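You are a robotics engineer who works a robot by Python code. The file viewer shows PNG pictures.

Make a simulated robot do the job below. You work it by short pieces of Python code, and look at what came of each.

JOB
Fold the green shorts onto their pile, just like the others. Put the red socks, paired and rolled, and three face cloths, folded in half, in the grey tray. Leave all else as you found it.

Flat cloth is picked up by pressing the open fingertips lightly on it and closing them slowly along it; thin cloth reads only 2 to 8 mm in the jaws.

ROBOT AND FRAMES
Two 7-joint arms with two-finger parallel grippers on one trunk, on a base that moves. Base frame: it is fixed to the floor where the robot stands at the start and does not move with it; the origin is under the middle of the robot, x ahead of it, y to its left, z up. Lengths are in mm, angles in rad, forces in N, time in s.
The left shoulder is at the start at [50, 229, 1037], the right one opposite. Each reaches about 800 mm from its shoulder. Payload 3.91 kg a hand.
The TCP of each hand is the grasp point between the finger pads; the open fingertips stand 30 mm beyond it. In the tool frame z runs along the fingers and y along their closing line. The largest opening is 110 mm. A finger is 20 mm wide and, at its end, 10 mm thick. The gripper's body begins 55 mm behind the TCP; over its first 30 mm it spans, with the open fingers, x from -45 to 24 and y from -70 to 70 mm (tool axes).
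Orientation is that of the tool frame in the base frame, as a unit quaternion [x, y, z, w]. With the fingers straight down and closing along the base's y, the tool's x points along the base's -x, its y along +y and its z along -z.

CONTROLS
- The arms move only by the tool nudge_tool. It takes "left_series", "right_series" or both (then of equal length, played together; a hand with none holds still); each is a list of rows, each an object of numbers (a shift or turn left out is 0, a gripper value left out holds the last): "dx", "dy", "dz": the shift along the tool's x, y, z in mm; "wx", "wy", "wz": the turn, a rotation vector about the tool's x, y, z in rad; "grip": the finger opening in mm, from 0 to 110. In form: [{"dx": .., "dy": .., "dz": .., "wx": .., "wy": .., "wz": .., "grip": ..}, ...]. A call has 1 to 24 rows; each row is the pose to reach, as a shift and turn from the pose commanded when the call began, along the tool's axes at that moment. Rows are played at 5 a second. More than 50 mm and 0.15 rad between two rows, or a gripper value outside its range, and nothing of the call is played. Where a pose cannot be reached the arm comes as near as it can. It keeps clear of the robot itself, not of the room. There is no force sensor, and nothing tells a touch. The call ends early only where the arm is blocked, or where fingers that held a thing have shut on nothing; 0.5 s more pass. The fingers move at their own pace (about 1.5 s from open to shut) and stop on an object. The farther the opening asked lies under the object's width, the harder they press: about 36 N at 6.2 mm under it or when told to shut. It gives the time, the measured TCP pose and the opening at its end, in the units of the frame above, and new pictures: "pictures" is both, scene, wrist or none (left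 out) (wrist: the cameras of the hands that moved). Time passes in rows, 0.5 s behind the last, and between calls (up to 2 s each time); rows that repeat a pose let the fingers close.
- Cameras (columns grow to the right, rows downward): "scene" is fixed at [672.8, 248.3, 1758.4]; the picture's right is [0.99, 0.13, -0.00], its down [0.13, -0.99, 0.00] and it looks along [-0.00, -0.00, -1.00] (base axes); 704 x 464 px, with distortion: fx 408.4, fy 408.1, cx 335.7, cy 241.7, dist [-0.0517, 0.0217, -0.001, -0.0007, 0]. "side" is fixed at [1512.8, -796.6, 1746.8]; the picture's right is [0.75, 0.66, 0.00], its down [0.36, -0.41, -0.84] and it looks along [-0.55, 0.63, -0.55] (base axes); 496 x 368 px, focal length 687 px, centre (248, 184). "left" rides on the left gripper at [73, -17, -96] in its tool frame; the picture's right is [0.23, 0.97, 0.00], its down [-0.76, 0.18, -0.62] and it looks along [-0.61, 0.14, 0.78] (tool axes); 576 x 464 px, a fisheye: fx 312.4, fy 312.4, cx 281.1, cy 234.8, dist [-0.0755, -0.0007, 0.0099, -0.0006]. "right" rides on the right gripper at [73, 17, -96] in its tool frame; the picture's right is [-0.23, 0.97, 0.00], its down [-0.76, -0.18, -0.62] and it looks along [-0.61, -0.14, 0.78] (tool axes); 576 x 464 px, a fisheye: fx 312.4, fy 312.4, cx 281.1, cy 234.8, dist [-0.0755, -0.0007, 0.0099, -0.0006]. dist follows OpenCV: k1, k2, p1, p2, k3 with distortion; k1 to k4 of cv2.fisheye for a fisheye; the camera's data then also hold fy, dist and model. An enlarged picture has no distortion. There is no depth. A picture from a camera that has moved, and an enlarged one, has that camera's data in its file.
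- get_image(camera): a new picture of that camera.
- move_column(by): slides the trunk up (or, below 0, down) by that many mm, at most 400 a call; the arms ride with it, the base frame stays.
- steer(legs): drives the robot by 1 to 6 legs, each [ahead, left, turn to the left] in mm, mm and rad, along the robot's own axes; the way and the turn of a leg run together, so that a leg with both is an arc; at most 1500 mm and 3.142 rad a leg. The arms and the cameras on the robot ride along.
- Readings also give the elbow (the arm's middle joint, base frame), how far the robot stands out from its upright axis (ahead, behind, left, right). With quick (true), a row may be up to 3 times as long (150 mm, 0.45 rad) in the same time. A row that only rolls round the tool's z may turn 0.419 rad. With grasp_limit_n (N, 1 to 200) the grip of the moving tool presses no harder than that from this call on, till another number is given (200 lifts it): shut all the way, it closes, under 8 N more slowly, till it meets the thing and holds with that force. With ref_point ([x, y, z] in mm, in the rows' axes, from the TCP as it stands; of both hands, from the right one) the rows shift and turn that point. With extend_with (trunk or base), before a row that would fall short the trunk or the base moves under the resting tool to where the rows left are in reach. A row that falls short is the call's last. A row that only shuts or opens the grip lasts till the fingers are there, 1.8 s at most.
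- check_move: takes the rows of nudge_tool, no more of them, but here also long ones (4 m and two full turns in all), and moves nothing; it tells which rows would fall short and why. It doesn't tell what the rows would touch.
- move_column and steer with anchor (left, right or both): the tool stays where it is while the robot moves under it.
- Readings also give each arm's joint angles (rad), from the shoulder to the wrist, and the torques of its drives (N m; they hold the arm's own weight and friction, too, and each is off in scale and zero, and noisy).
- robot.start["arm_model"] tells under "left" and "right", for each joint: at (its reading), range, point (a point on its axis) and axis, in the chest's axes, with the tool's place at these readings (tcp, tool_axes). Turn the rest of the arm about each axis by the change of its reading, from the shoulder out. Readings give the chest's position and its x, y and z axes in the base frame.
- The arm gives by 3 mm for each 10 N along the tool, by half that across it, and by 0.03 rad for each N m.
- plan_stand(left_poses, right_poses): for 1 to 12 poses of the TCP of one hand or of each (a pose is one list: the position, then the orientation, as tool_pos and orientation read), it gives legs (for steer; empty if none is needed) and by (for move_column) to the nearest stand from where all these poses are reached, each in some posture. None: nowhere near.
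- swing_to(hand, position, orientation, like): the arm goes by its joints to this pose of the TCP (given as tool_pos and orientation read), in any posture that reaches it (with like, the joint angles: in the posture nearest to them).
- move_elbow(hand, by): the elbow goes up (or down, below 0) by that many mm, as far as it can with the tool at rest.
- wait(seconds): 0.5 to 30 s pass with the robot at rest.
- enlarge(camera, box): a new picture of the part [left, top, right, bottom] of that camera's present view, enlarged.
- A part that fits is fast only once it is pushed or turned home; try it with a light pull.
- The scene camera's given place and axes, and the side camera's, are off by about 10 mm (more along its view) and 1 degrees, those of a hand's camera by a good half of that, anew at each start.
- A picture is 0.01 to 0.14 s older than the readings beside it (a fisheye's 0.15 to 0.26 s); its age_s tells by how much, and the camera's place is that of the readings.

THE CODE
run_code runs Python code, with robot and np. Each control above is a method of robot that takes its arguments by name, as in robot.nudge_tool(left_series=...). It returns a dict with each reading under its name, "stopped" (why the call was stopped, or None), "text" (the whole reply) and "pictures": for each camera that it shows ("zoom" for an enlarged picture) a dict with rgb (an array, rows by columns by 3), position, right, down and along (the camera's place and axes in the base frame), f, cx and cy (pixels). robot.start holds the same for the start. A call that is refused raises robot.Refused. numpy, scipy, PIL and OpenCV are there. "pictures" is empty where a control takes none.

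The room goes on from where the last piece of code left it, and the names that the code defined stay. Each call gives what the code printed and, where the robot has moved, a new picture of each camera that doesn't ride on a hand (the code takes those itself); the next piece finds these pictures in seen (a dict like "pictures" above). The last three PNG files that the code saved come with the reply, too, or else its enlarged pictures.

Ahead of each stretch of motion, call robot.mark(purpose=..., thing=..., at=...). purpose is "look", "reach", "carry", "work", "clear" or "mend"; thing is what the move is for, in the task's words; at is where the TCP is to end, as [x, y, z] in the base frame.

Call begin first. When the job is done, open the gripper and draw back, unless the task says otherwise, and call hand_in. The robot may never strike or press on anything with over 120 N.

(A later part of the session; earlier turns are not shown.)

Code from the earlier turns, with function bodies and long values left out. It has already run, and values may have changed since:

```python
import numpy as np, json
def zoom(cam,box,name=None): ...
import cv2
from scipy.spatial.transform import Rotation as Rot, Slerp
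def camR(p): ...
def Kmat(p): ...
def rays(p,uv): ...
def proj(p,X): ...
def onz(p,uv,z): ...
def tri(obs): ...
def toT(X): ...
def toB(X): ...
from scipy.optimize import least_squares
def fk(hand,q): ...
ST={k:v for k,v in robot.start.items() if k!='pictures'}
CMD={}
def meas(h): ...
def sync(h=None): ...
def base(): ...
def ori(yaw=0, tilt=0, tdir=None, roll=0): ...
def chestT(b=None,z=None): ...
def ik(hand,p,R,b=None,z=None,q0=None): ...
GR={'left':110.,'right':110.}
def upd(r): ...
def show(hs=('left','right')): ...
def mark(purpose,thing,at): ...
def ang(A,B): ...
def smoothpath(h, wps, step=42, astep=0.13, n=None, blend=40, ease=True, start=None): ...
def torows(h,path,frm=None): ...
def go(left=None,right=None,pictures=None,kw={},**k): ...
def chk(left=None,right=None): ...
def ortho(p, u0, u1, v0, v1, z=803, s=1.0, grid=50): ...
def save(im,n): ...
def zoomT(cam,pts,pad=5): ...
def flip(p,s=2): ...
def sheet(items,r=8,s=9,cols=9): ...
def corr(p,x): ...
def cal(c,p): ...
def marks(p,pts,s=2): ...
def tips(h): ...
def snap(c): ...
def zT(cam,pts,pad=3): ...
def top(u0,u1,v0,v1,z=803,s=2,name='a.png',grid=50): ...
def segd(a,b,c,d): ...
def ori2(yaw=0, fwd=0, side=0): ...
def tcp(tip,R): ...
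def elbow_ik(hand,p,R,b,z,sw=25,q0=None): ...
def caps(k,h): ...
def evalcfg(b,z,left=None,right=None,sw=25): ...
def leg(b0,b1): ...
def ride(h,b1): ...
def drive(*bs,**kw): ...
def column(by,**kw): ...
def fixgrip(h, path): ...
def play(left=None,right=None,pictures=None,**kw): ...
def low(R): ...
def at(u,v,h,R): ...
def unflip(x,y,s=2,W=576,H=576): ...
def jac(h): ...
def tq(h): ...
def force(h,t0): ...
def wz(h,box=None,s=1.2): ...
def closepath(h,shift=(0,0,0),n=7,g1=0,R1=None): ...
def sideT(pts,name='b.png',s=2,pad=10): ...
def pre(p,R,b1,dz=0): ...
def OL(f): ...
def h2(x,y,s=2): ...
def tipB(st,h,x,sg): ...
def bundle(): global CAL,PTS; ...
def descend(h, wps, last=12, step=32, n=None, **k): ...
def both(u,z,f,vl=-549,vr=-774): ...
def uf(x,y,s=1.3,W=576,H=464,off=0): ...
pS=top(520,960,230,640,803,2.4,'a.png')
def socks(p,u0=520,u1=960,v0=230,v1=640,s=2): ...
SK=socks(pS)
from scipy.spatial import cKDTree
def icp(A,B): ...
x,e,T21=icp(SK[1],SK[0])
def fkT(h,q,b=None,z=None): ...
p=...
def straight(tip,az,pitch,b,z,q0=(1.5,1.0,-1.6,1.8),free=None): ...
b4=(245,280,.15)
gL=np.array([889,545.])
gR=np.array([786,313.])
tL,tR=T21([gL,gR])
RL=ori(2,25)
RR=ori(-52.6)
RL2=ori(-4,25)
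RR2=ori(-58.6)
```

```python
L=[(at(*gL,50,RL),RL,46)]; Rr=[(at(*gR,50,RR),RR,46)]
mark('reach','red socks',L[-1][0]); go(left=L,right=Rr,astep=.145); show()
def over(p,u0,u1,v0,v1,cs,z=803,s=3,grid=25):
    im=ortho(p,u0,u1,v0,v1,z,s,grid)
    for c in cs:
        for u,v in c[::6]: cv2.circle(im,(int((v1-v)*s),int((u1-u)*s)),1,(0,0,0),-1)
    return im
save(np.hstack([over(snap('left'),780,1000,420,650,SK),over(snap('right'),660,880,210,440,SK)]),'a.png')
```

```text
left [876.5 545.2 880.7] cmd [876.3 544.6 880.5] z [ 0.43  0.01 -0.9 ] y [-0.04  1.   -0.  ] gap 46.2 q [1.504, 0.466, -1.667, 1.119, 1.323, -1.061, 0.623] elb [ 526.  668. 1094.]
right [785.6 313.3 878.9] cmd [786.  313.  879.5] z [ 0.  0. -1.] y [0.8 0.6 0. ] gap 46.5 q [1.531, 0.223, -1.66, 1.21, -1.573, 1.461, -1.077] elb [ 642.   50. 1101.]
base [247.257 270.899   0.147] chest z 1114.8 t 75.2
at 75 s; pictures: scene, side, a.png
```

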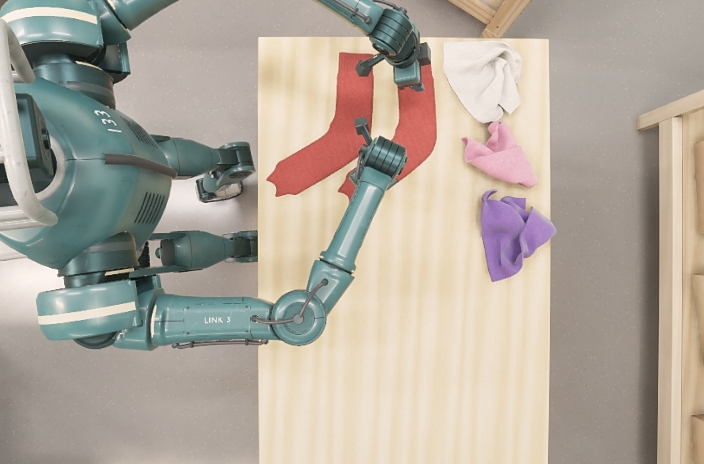

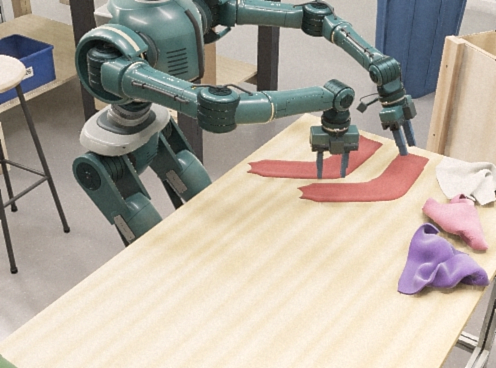

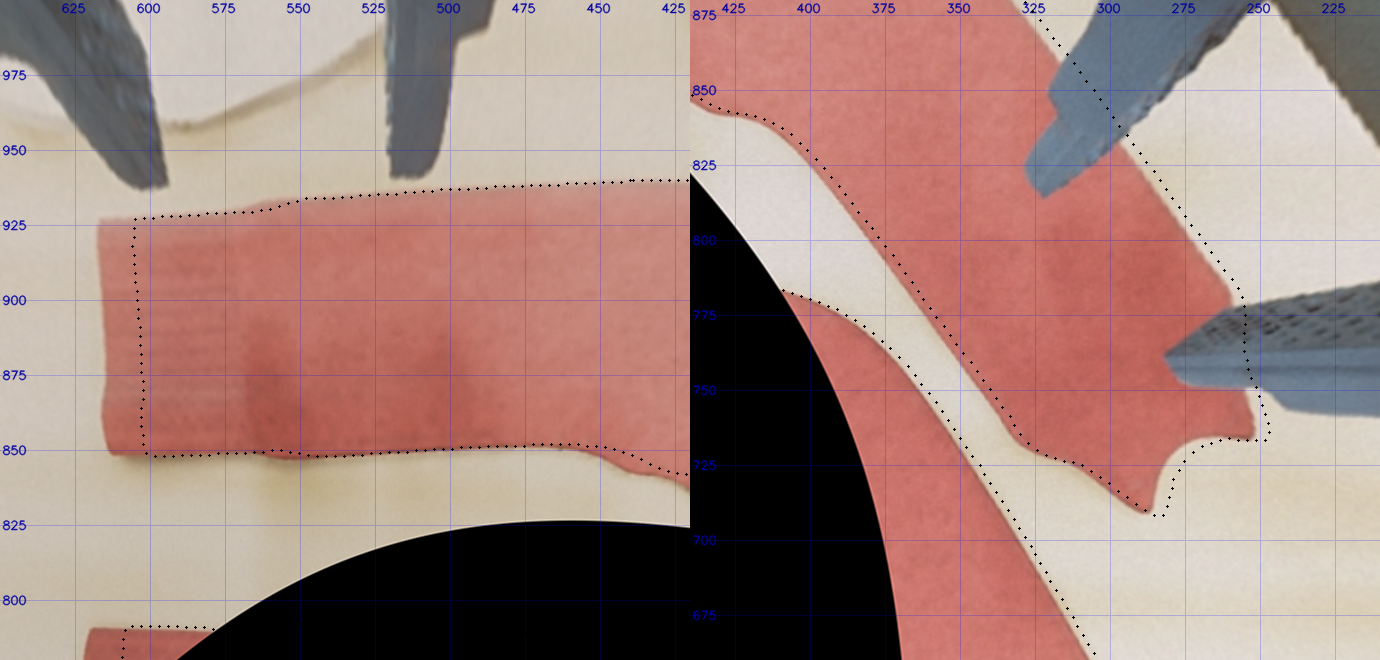

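```python
OFF={'left':np.array([0,11.]),'right':np.array([1,4.])}
L=[(at(*(gL+OFF['left']),1.5,RL),RL)]; Rr=[(at(*(gR+OFF['right']),0,RR),RR)]
mark('reach','red socks',L[-1][0])
play(left=descend('left',L,n=2),right=descend('right',Rr,n=2)); show()
dl=meas('left')[0][2]-CMD['left'][0][2]; dr=meas('right')[0][2]-CMD['right'][0][2]; print(dl,dr)
a=np.hstack([wz('left'),wz('right')])
def pinch(hs,press=3.0,n=5,shift={}):
    ps={}
    for h in hs:
        d=meas(h)[0][2]-CMD[h][0][2]; dz=float(np.clip(d-press,-4,4))
        ps[h]=[(p+[0,0,dz],R,g) for p,R,g in closepath(h,shift.get(h,(0,0,0)),n=n)]
    return play(**ps)
if min(dl,dr)>1:
    pinch(['left','right']); show()
save(np.vstack([a,np.hstack([wz('left'),wz('right')])]),'a.png')
```

```text
left [876.8 556.  835.2] cmd [876.3 555.6 832. ] z [ 0.43  0.01 -0.9 ] y [-0.04  1.   -0.  ] gap 46.2 q [1.419, 0.459, -1.669, 1.063, 1.283, -0.979, 0.599] elb [ 524.  666. 1070.]
right [787.2 317.  830.8] cmd [787.  317.  829.5] z [ 0.  0. -1.] y [0.8 0.6 0. ] gap 46.5 q [1.45, 0.19, -1.695, 1.145, -1.618, 1.386, -1.1] elb [ 640.   59. 1076.]
base [247.356 270.888   0.147] chest z 1115.0 t 76.5
3.207202033234239 1.2999999999999545
left [876.4 554.8 835.1] cmd [876.3 555.6 832.2] z [ 0.43  0.01 -0.9 ] y [-0.03  1.   -0.  ] gap 4.5 q [1.417, 0.457, -1.663, 1.061, 1.286, -0.983, 0.59] elb [ 525.  666. 1069.]
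right [787.5 318.3 830.4] cmd [787.  317.  827.8] z [ 0.    0.01 -1.  ] y [0.79 0.61 0.01] gap 4.0 q [1.45, 0.187, -1.695, 1.14, -1.618, 1.384, -1.107] elb [ 641.   61. 1075.]
base [247.356 270.888   0.147] chest z 1114.9 t 83.9
at 84 s; pictures: scene, side, a.png
```

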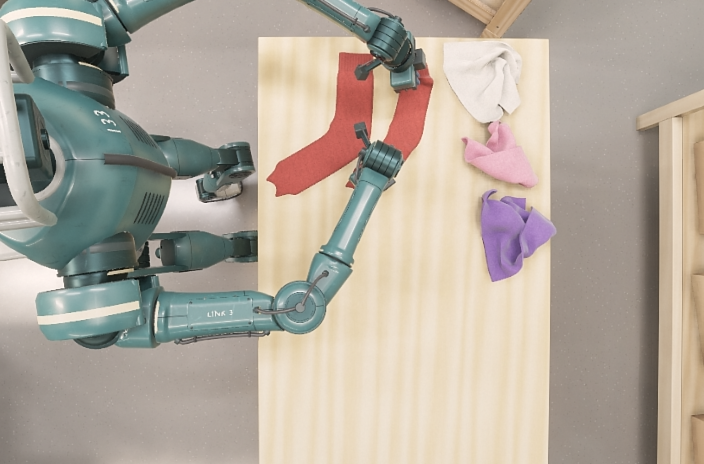

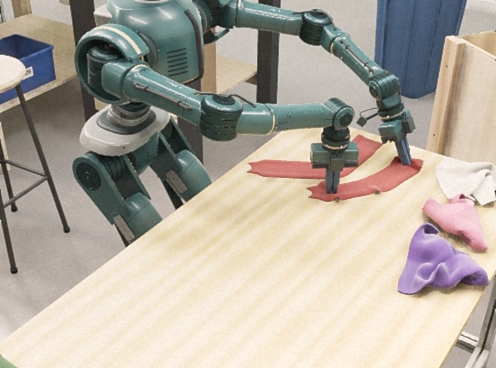

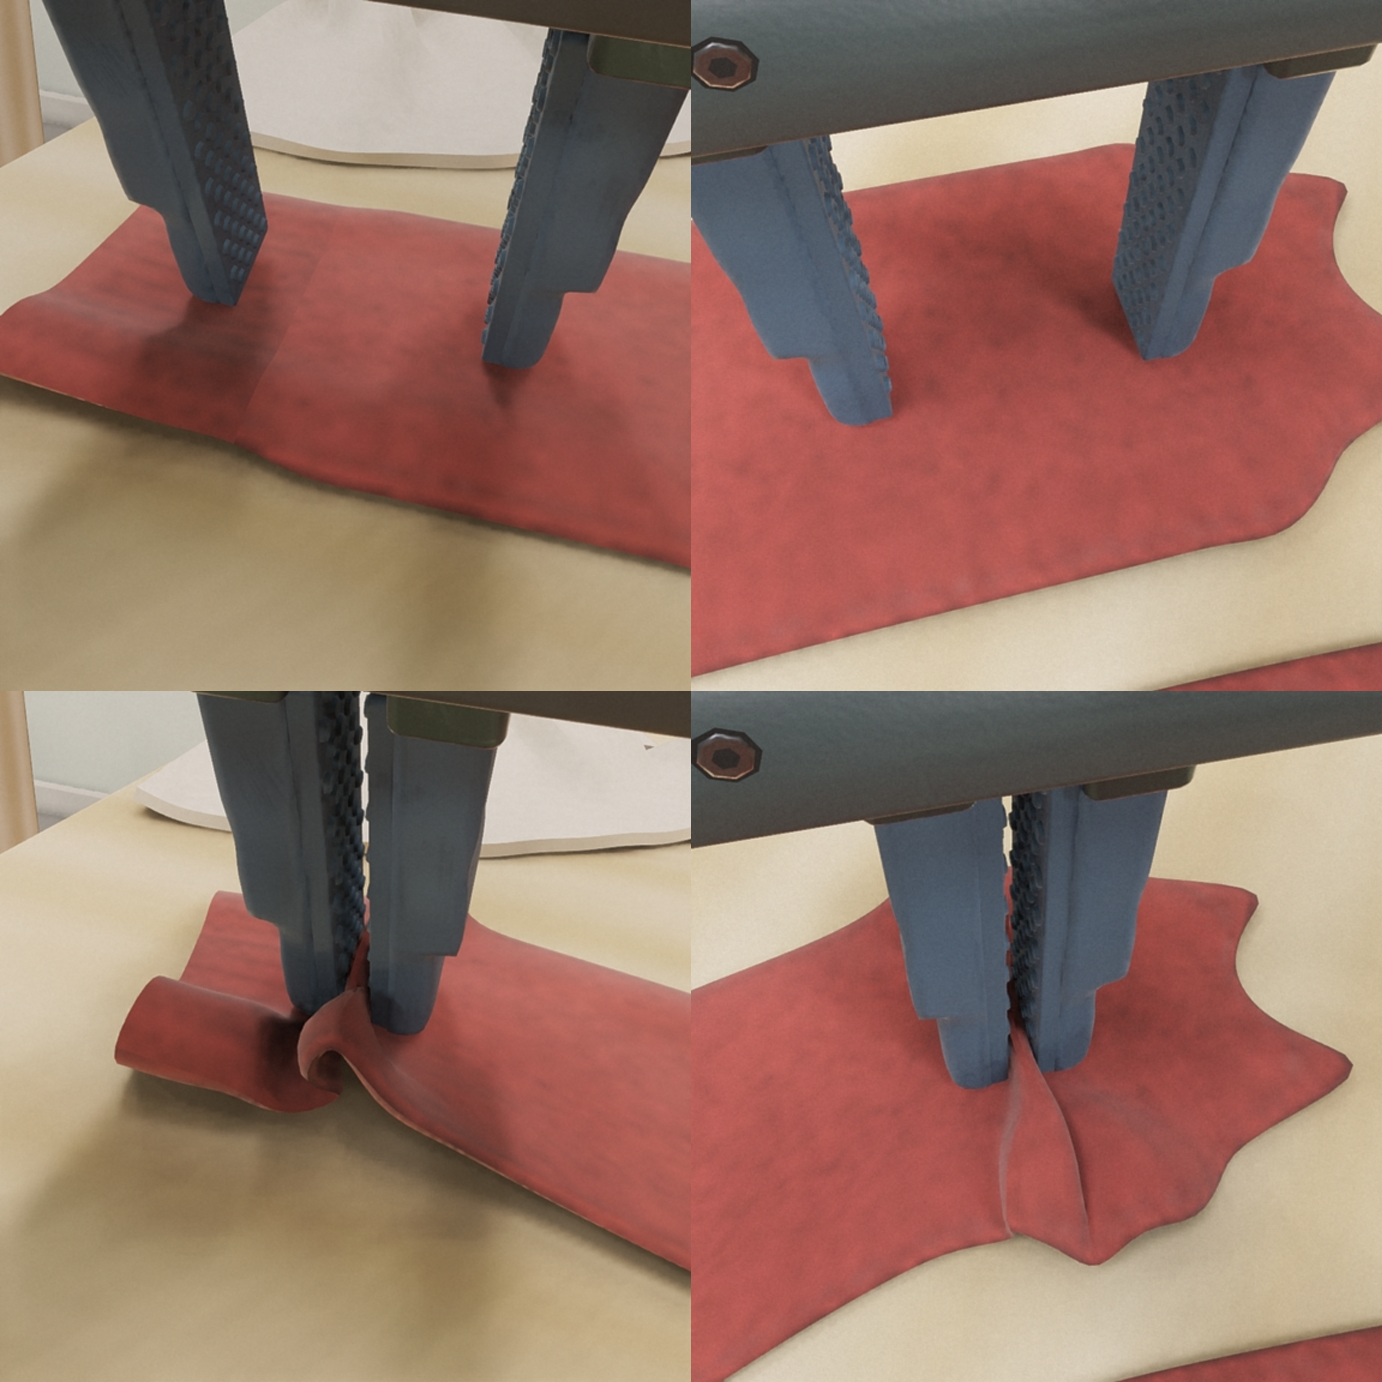

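```python
dL=-RL2[:,1]*[1,1,0]; dR=RR2[:,1]*[1,1,0]; print(dL,dR)
tL2=tL+OFF['left']; tR2=tR+OFF['right']
fL=at(*tL2,6.5,RL2); fR=at(*tR2,3,RR2)
pL,pR=CMD['left'][0],CMD['right'][0]
L=[(pL+12*dL+[0,0,55],RL),((pL+fL)/2+20*dL+[0,0,75],None),(fL+20*dL+[0,0,38],RL2)]
Rr=[(pR+12*dR+[0,0,55],RR),((pR+fR)/2+20*dR+[0,0,75],None),(fR+20*dR+[0,0,38],RR2)]
mark('carry','red socks',L[-1][0]); go(left=L,right=Rr,step=26,blend=25); show()
save(np.hstack([flip(snap('left'),1.3),flip(snap('right'),1.3)]),'a.png')
sideT([(540,280,800),(800,620,800),(800,350,800)],'c.png');
p=zT('scene',[(520,250,803),(850,650,803)]); save(over(p,520,850,250,650,SK[:1],s=2.2),'b.png')
```

```text
[-0.07  -0.998  0.   ] [0.854 0.521 0.   ]
left [733.5 544.2 875. ] cmd [733.4 544.1 875. ] z [ 0.43 -0.03 -0.9 ] y [ 0.07  1.   -0.  ] gap 4.2 q [1.506, 0.864, -1.717, 1.85, 1.131, -1.093, 0.89] elb [ 442.  758. 1102.]
right [639.  346.2 870.6] cmd [639.  346.5 870.5] z [-0.01 -0.   -1.  ] y [ 0.85  0.52 -0.01] gap 3.8 q [1.527, 0.227, -1.705, 1.714, -1.63, 1.436, -0.471] elb [ 642.   49. 1102.]
base [247.356 270.888   0.147] chest z 1118.7 t 86.5
at 87 s; pictures: scene, side, a.png, c.png, b.png
```

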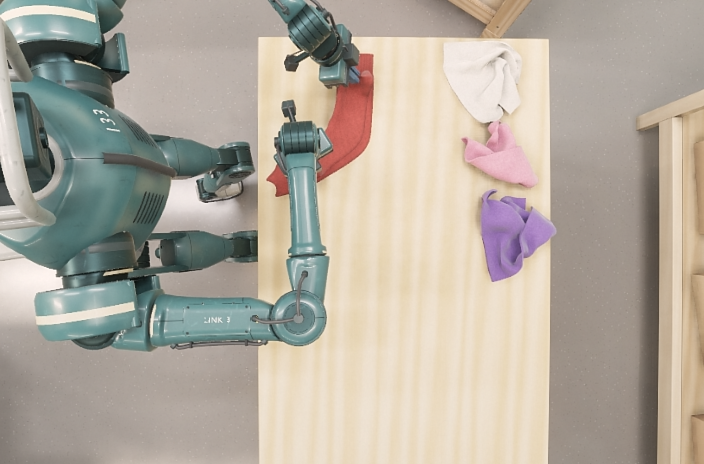

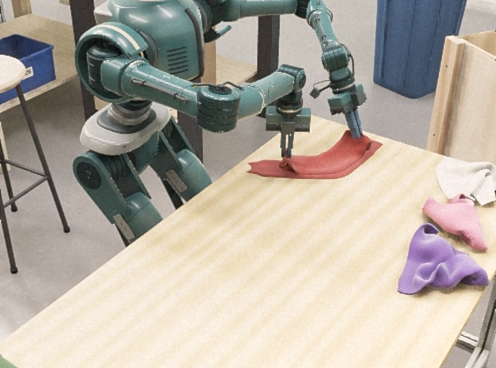

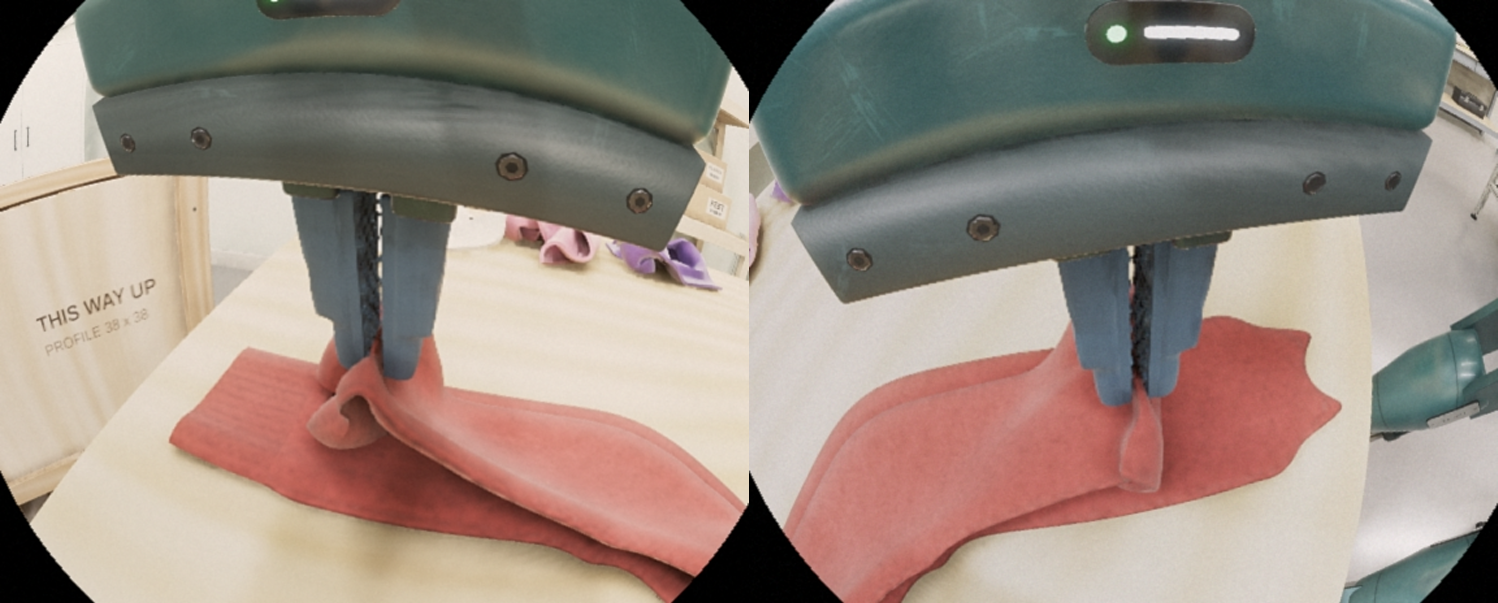

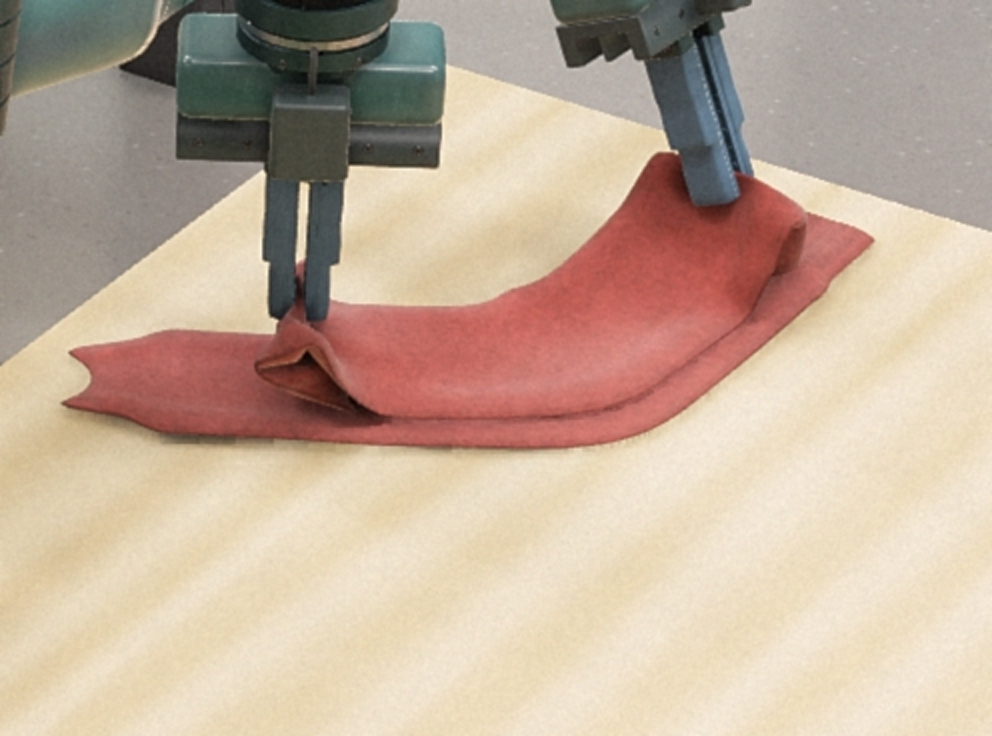

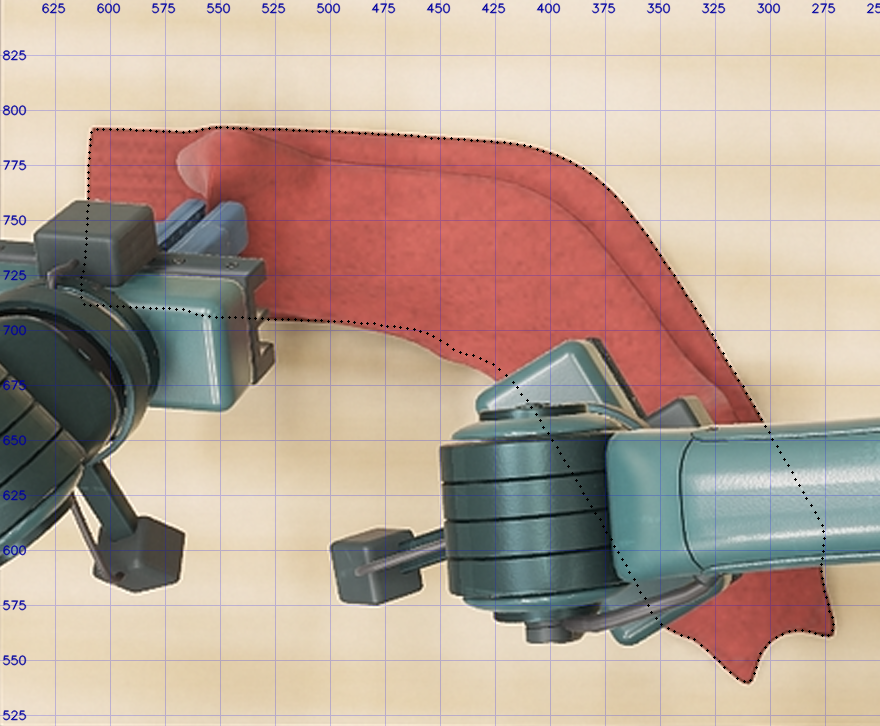

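```python
L=[(fL+45*dL+[12,0,55],RL2),(fL+55*dL+[18,0,58],RL2),(fL+30*dL+[8,0,42],RL2),(fL+8*dL+[0,0,36],RL2),(fL+20*dL,RL2)]
Rr=[(fR-10*dR+[6,-4,82],RR2),(fR-45*dR+[6,-6,76],RR2),(fR-15*dR+[3,-3,38],RR2),(fR+12*dR+[0,0,12],RR2),(fR+20*dR,RR2)]
def timed(h,wps,ns,start=None):
    # each waypoint reached after its own number of rows, corners eased
    p0,R0_=(start or CMD[h])[:2]; g0=start[2] if start else GR[h]
    Ps=[np.array(p0,float)]+[np.array(w[0],float) for w in wps]; Rs=[R0_]; Gs=[g0]
    for w in wps: Rs.append(w[1] if w[1] is not None else Rs[-1]); Gs.append(w[2] if len(w)>2 and w[2] is not None else Gs[-1])
    t=np.r_[0,np.cumsum(ns)]; from scipy.interpolate import PchipInterpolator as PI
    f=PI(t,np.array(Ps)); sl=Slerp(t,Rot.from_matrix(np.array(Rs)))
    return [(f(k),sl(k).as_matrix(),float(np.interp(k,t,Gs))) for k in range(1,int(t[-1])+1)]
mark('carry','red socks',Rr[-1][0]); ns=[3,2,3,2,2]
play(left=timed('left',L,ns),right=timed('right',Rr,ns)); show()
save(np.hstack([flip(snap('left'),1.3),flip(snap('right'),1.3)]),'a.png')
sideT([(540,280,800),(800,620,800),(800,350,800)],'c.png');
```

```text
left [733.6 544.7 839.3] cmd [733.4 544.1 837. ] z [ 0.43 -0.03 -0.9 ] y [ 0.07  1.   -0.  ] gap 4.2 q [1.447, 0.845, -1.754, 1.817, 1.063, -1.028, 0.918] elb [ 445.  755. 1086.]
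right [639.1 347.4 833.6] cmd [639.  346.5 832.5] z [-0. -0. -1.] y [ 0.85  0.52 -0.  ] gap 3.8 q [1.473, 0.211, -1.756, 1.679, -1.684, 1.381, -0.48] elb [ 642.   53. 1083.]
base [247.257 270.899   0.147] chest z 1117.1 t 89.5
at 90 s; pictures: scene, side, a.png, c.png
```

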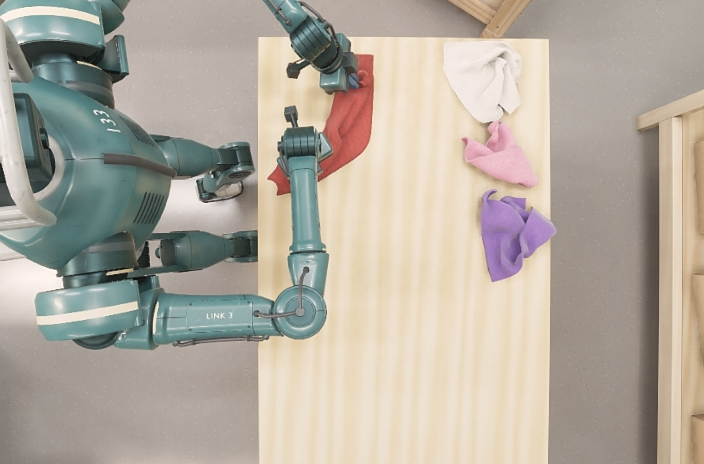

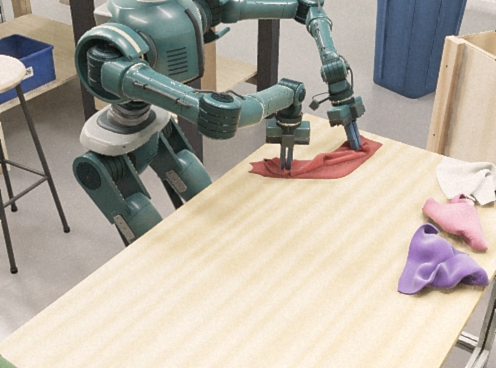

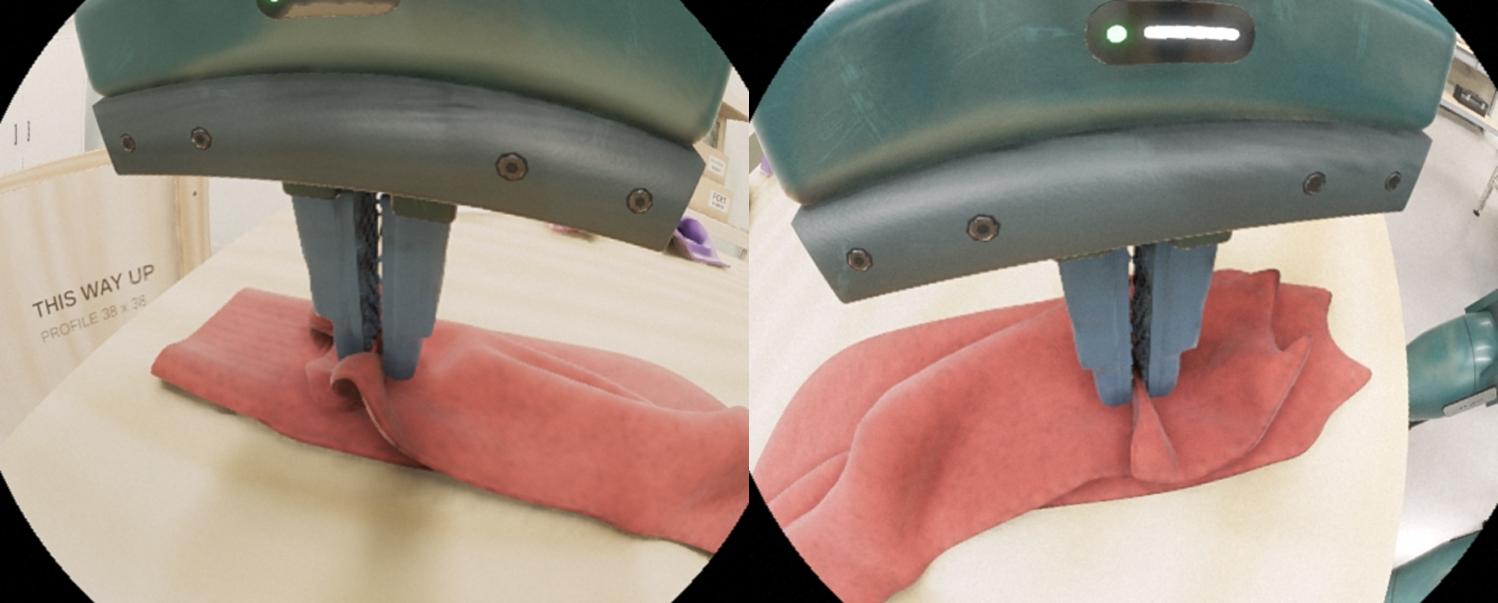

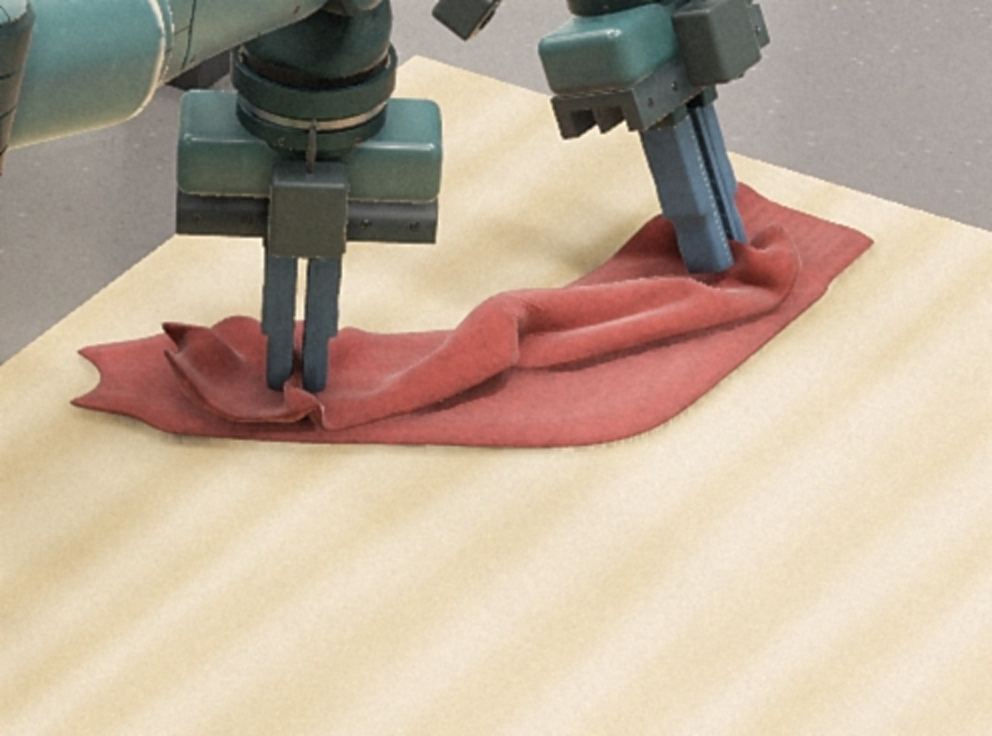

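```python
pl=[(fL+20*dL*(1-k/4)+[0,0,2.5],RL2,4+42*k/4) for k in(1,2,3,4)]
pr=[(fR+20*dR*(1-k/4)+[0,0,.5],RR2,4+44*k/4) for k in(1,2,3,4)]
pl+=smoothpath('left',[(fL-10*dL+[0,0,30],RL2),(fL+[0,-10,110],RL2)],start=pl[-1],n=4)
mark('clear','red socks',pl[-1][0])
play(left=pl,right=pr); show()
save(np.hstack([flip(snap('left'),1.3),flip(snap('right'),1.3)]),'a.png')
sideT([(540,280,800),(800,620,800),(800,350,800)],'c.png');
save(over(snap('right'),520,740,240,460,SK[:1],805,4),'b.png')
```

```text
left [733.8 554.5 947.3] cmd [734.8 554.  947. ] z [ 0.43 -0.03 -0.9 ] y [ 0.07  1.   -0.  ] gap 45.8 q [1.635, 0.902, -1.655, 1.869, 1.286, -1.21, 0.81] elb [ 433.  764. 1131.]
right [622.4 336.6 833.7] cmd [621.9 336.1 833. ] z [ 0.01  0.   -1.  ] y [0.85 0.52 0.01] gap 48.0 q [1.471, 0.244, -1.77, 1.772, -1.717, 1.374, -0.414] elb [ 642.   43. 1085.]
base [247.356 270.888   0.147] chest z 1119.7 t 91.6
at 92 s; pictures: scene, side, a.png, c.png, b.png
```

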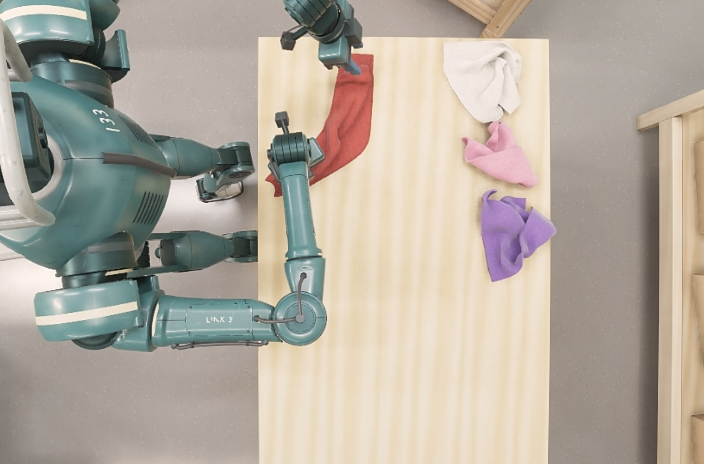

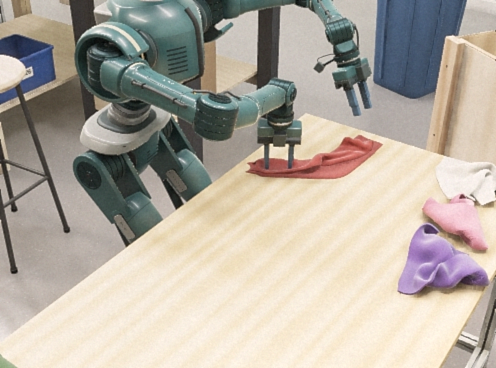

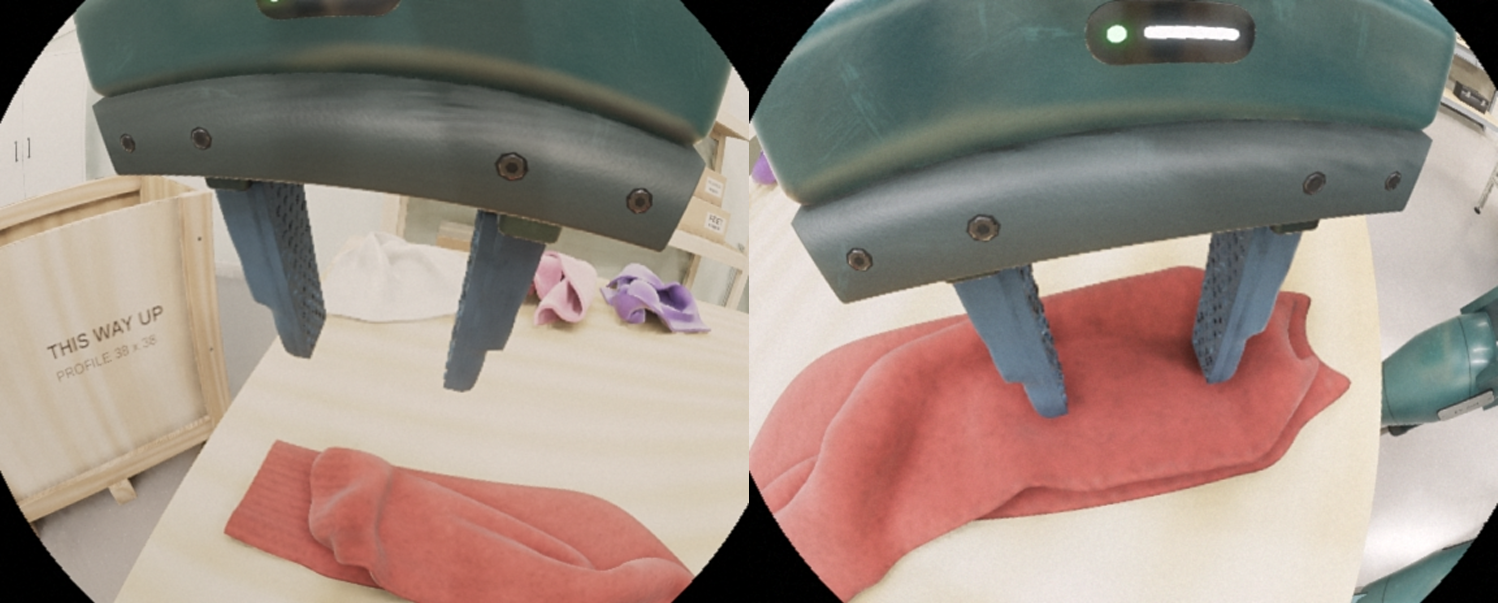

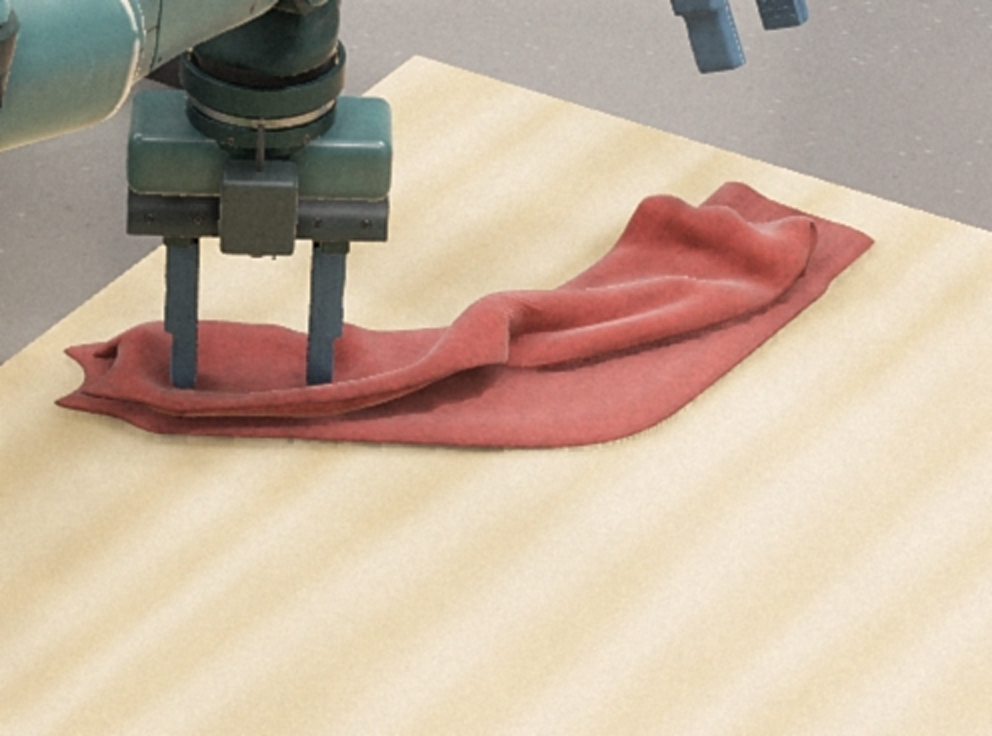

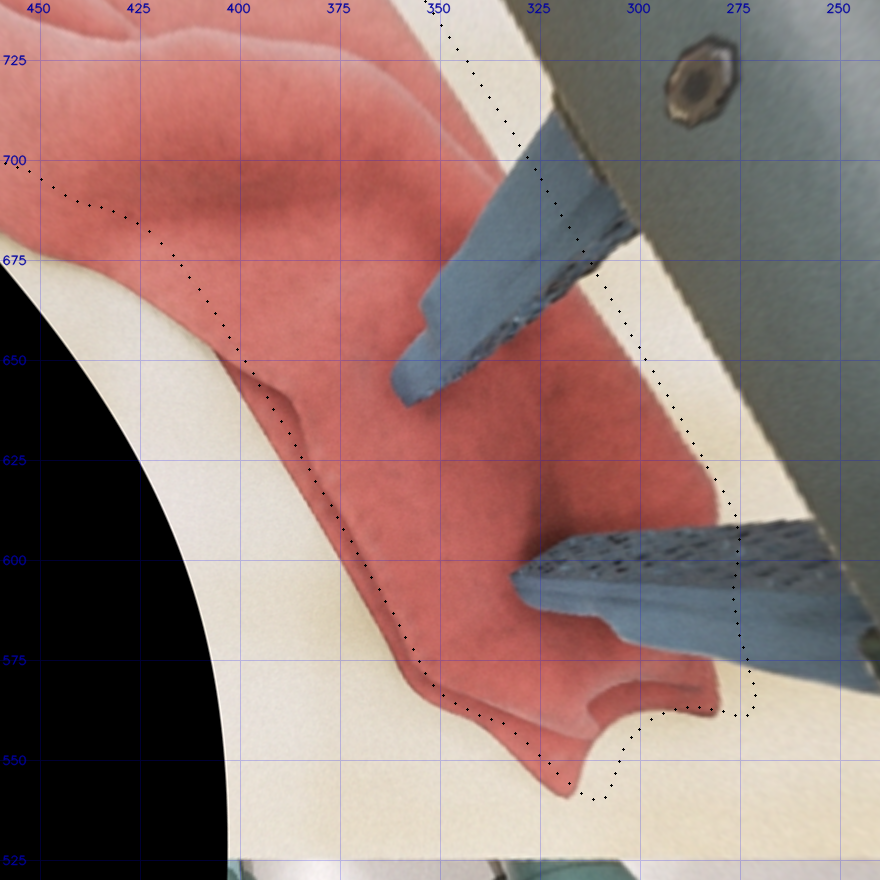

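```python
az=np.radians(-61); pit=np.radians(12)
AX=np.array([np.cos(az)*np.cos(pit),np.sin(az)*np.cos(pit),-np.sin(pit)]); HH=np.array([-np.sin(az),np.cos(az),0]); UP=np.cross(AX,HH); print(AX,HH,UP)
def rightR(t):
    z=-np.cos(np.radians(t))*UP-np.sin(np.radians(t))*HH; x=-AX; return np.array([x,np.cross(z,x),z]).T
RRp=rightR(40); tipR=np.array([605,322,940.])
evalcfg(tuple(base().round(2)),1117,None,(tcp(tipR,RRp),RRp))
mark('reach','red socks',fR+[0,0,-3])
pr=[(fR+[0,0,-3],RR2,None)]+[(p+[0,0,-3.5],R,g) for p,R,g in closepath('right',n=6)]
play(right=pr); show(['right'])
if ST['right_finger_gap']>6:
    W=[(tcp((618,334,860),RR2),rightR(8)),(tcp(tipR,RRp),RRp)]
    mark('carry','red socks',W[-1][0]); go(right=W,step=26,astep=.12); show(['right'])
save(np.hstack([flip(snap('left'),1.3),flip(snap('right'),1.3)]),'a.png')
sideT([(540,280,800),(800,620,800),(800,350,800),(600,320,1000)],'c.png');
```

```text
[ 0.474 -0.856 -0.208] [0.875 0.485 0.   ] [ 0.101 -0.182  0.978]
(np.float64(247.36), np.float64(270.89), np.float64(0.15)) 1117 r: L517 e0 body174 q[ 1.8  0.1 -2.   1.3 -0.6  1.7 -1. ] 
right [621.7 336.8 832.6] cmd [621.9 336.1 829.5] z [ 0.  0. -1.] y [0.85 0.52 0.  ] gap 5.5 q [1.468, 0.246, -1.77, 1.773, -1.719, 1.37, -0.41] elb [ 642.   42. 1084.]
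base [247.356 270.888   0.147] chest z 1119.7 t 94.7
at 95 s; pictures: scene, side, a.png, c.png
```

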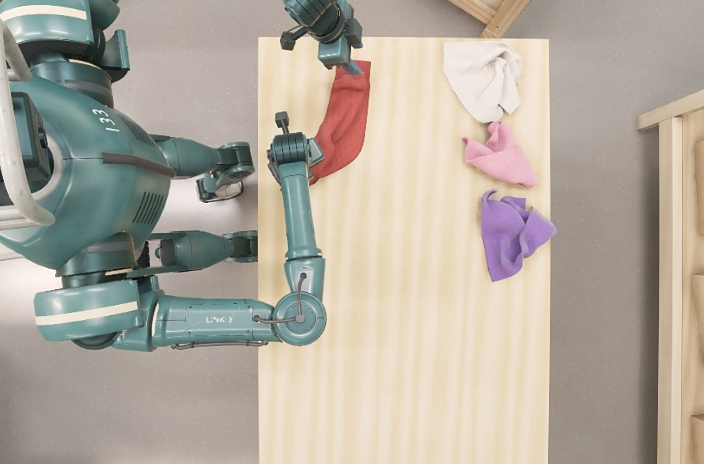

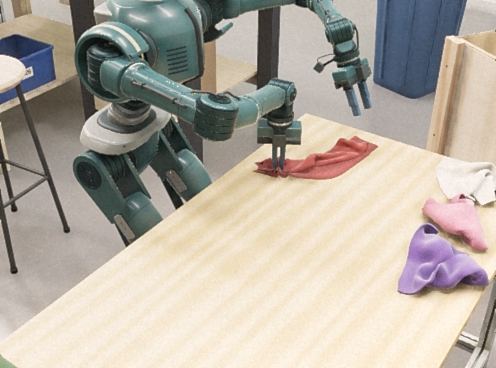

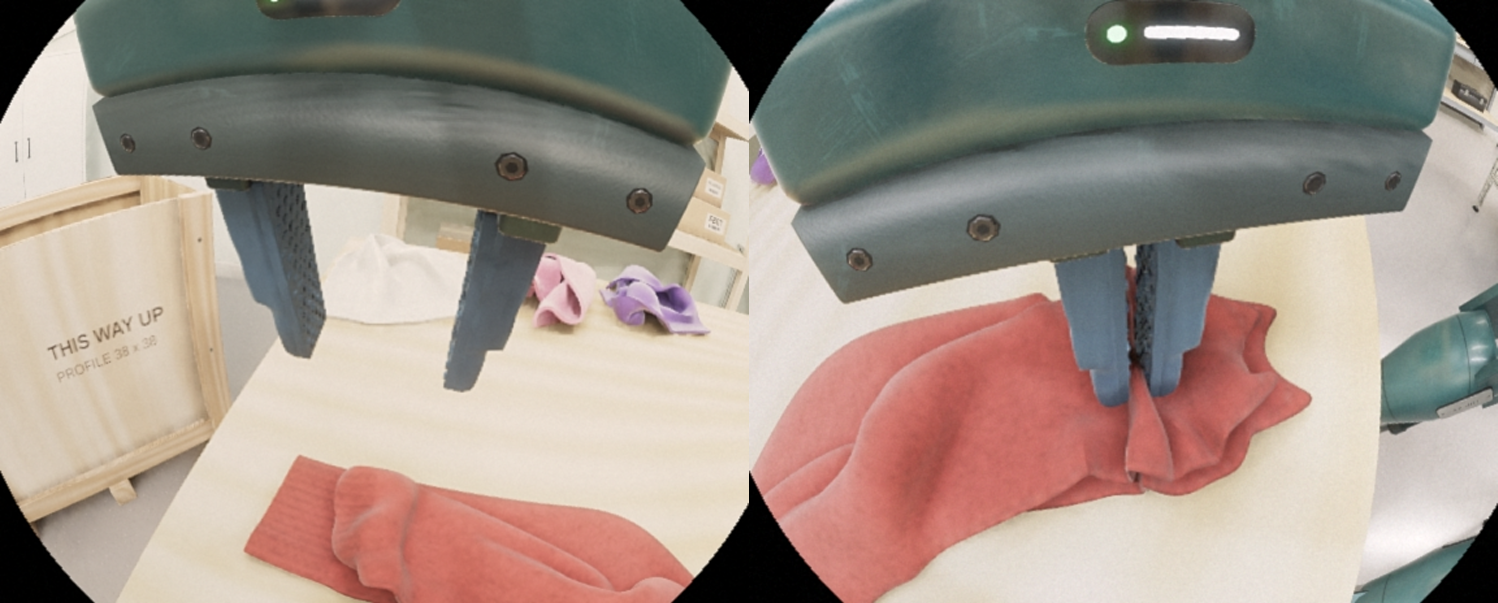

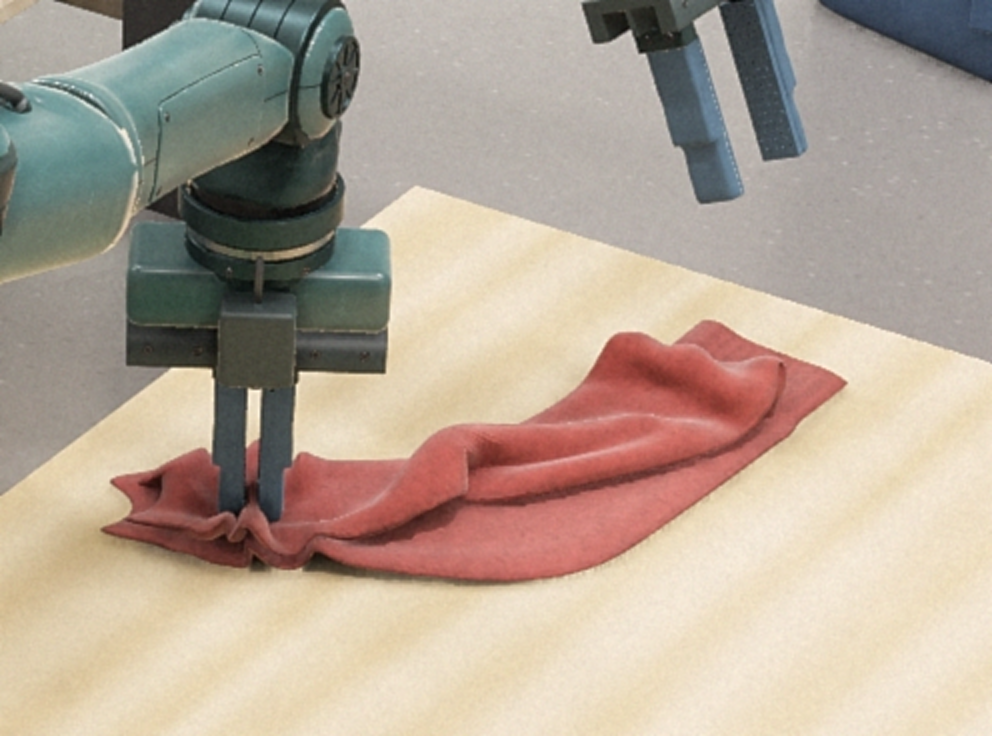

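```python
W=[(tcp((618,334,860),RR2),rightR(8)),(tcp(tipR,RRp),RRp)]
mark('carry','red socks',W[-1][0]); go(right=W,step=26,astep=.12); show(['right'])
save(np.hstack([flip(snap('left'),1.3),wz('right',s=603/576)]),'a.png')
sideT([(540,280,800),(760,560,800),(760,350,800),(600,320,1000)],'c.png');
p=zT('scene',[(520,240,930),(720,440,930)]); save(ortho(p,500,760,220,480,930,3.5,25),'b.png')
```

```text
right [624.9 327.  962.9] cmd [624.2 327.2 962.5] z [-0.64 -0.17 -0.75] y [ 0.61  0.49 -0.63] gap 5.2 q [1.571, 0.133, -1.611, 1.265, -0.925, 1.894, -0.778] elb [ 642.   78. 1117.]
base [247.356 270.888   0.147] chest z 1117.4 t 96.8
at 98 s; pictures: scene, side, a.png, c.png, b.png
```

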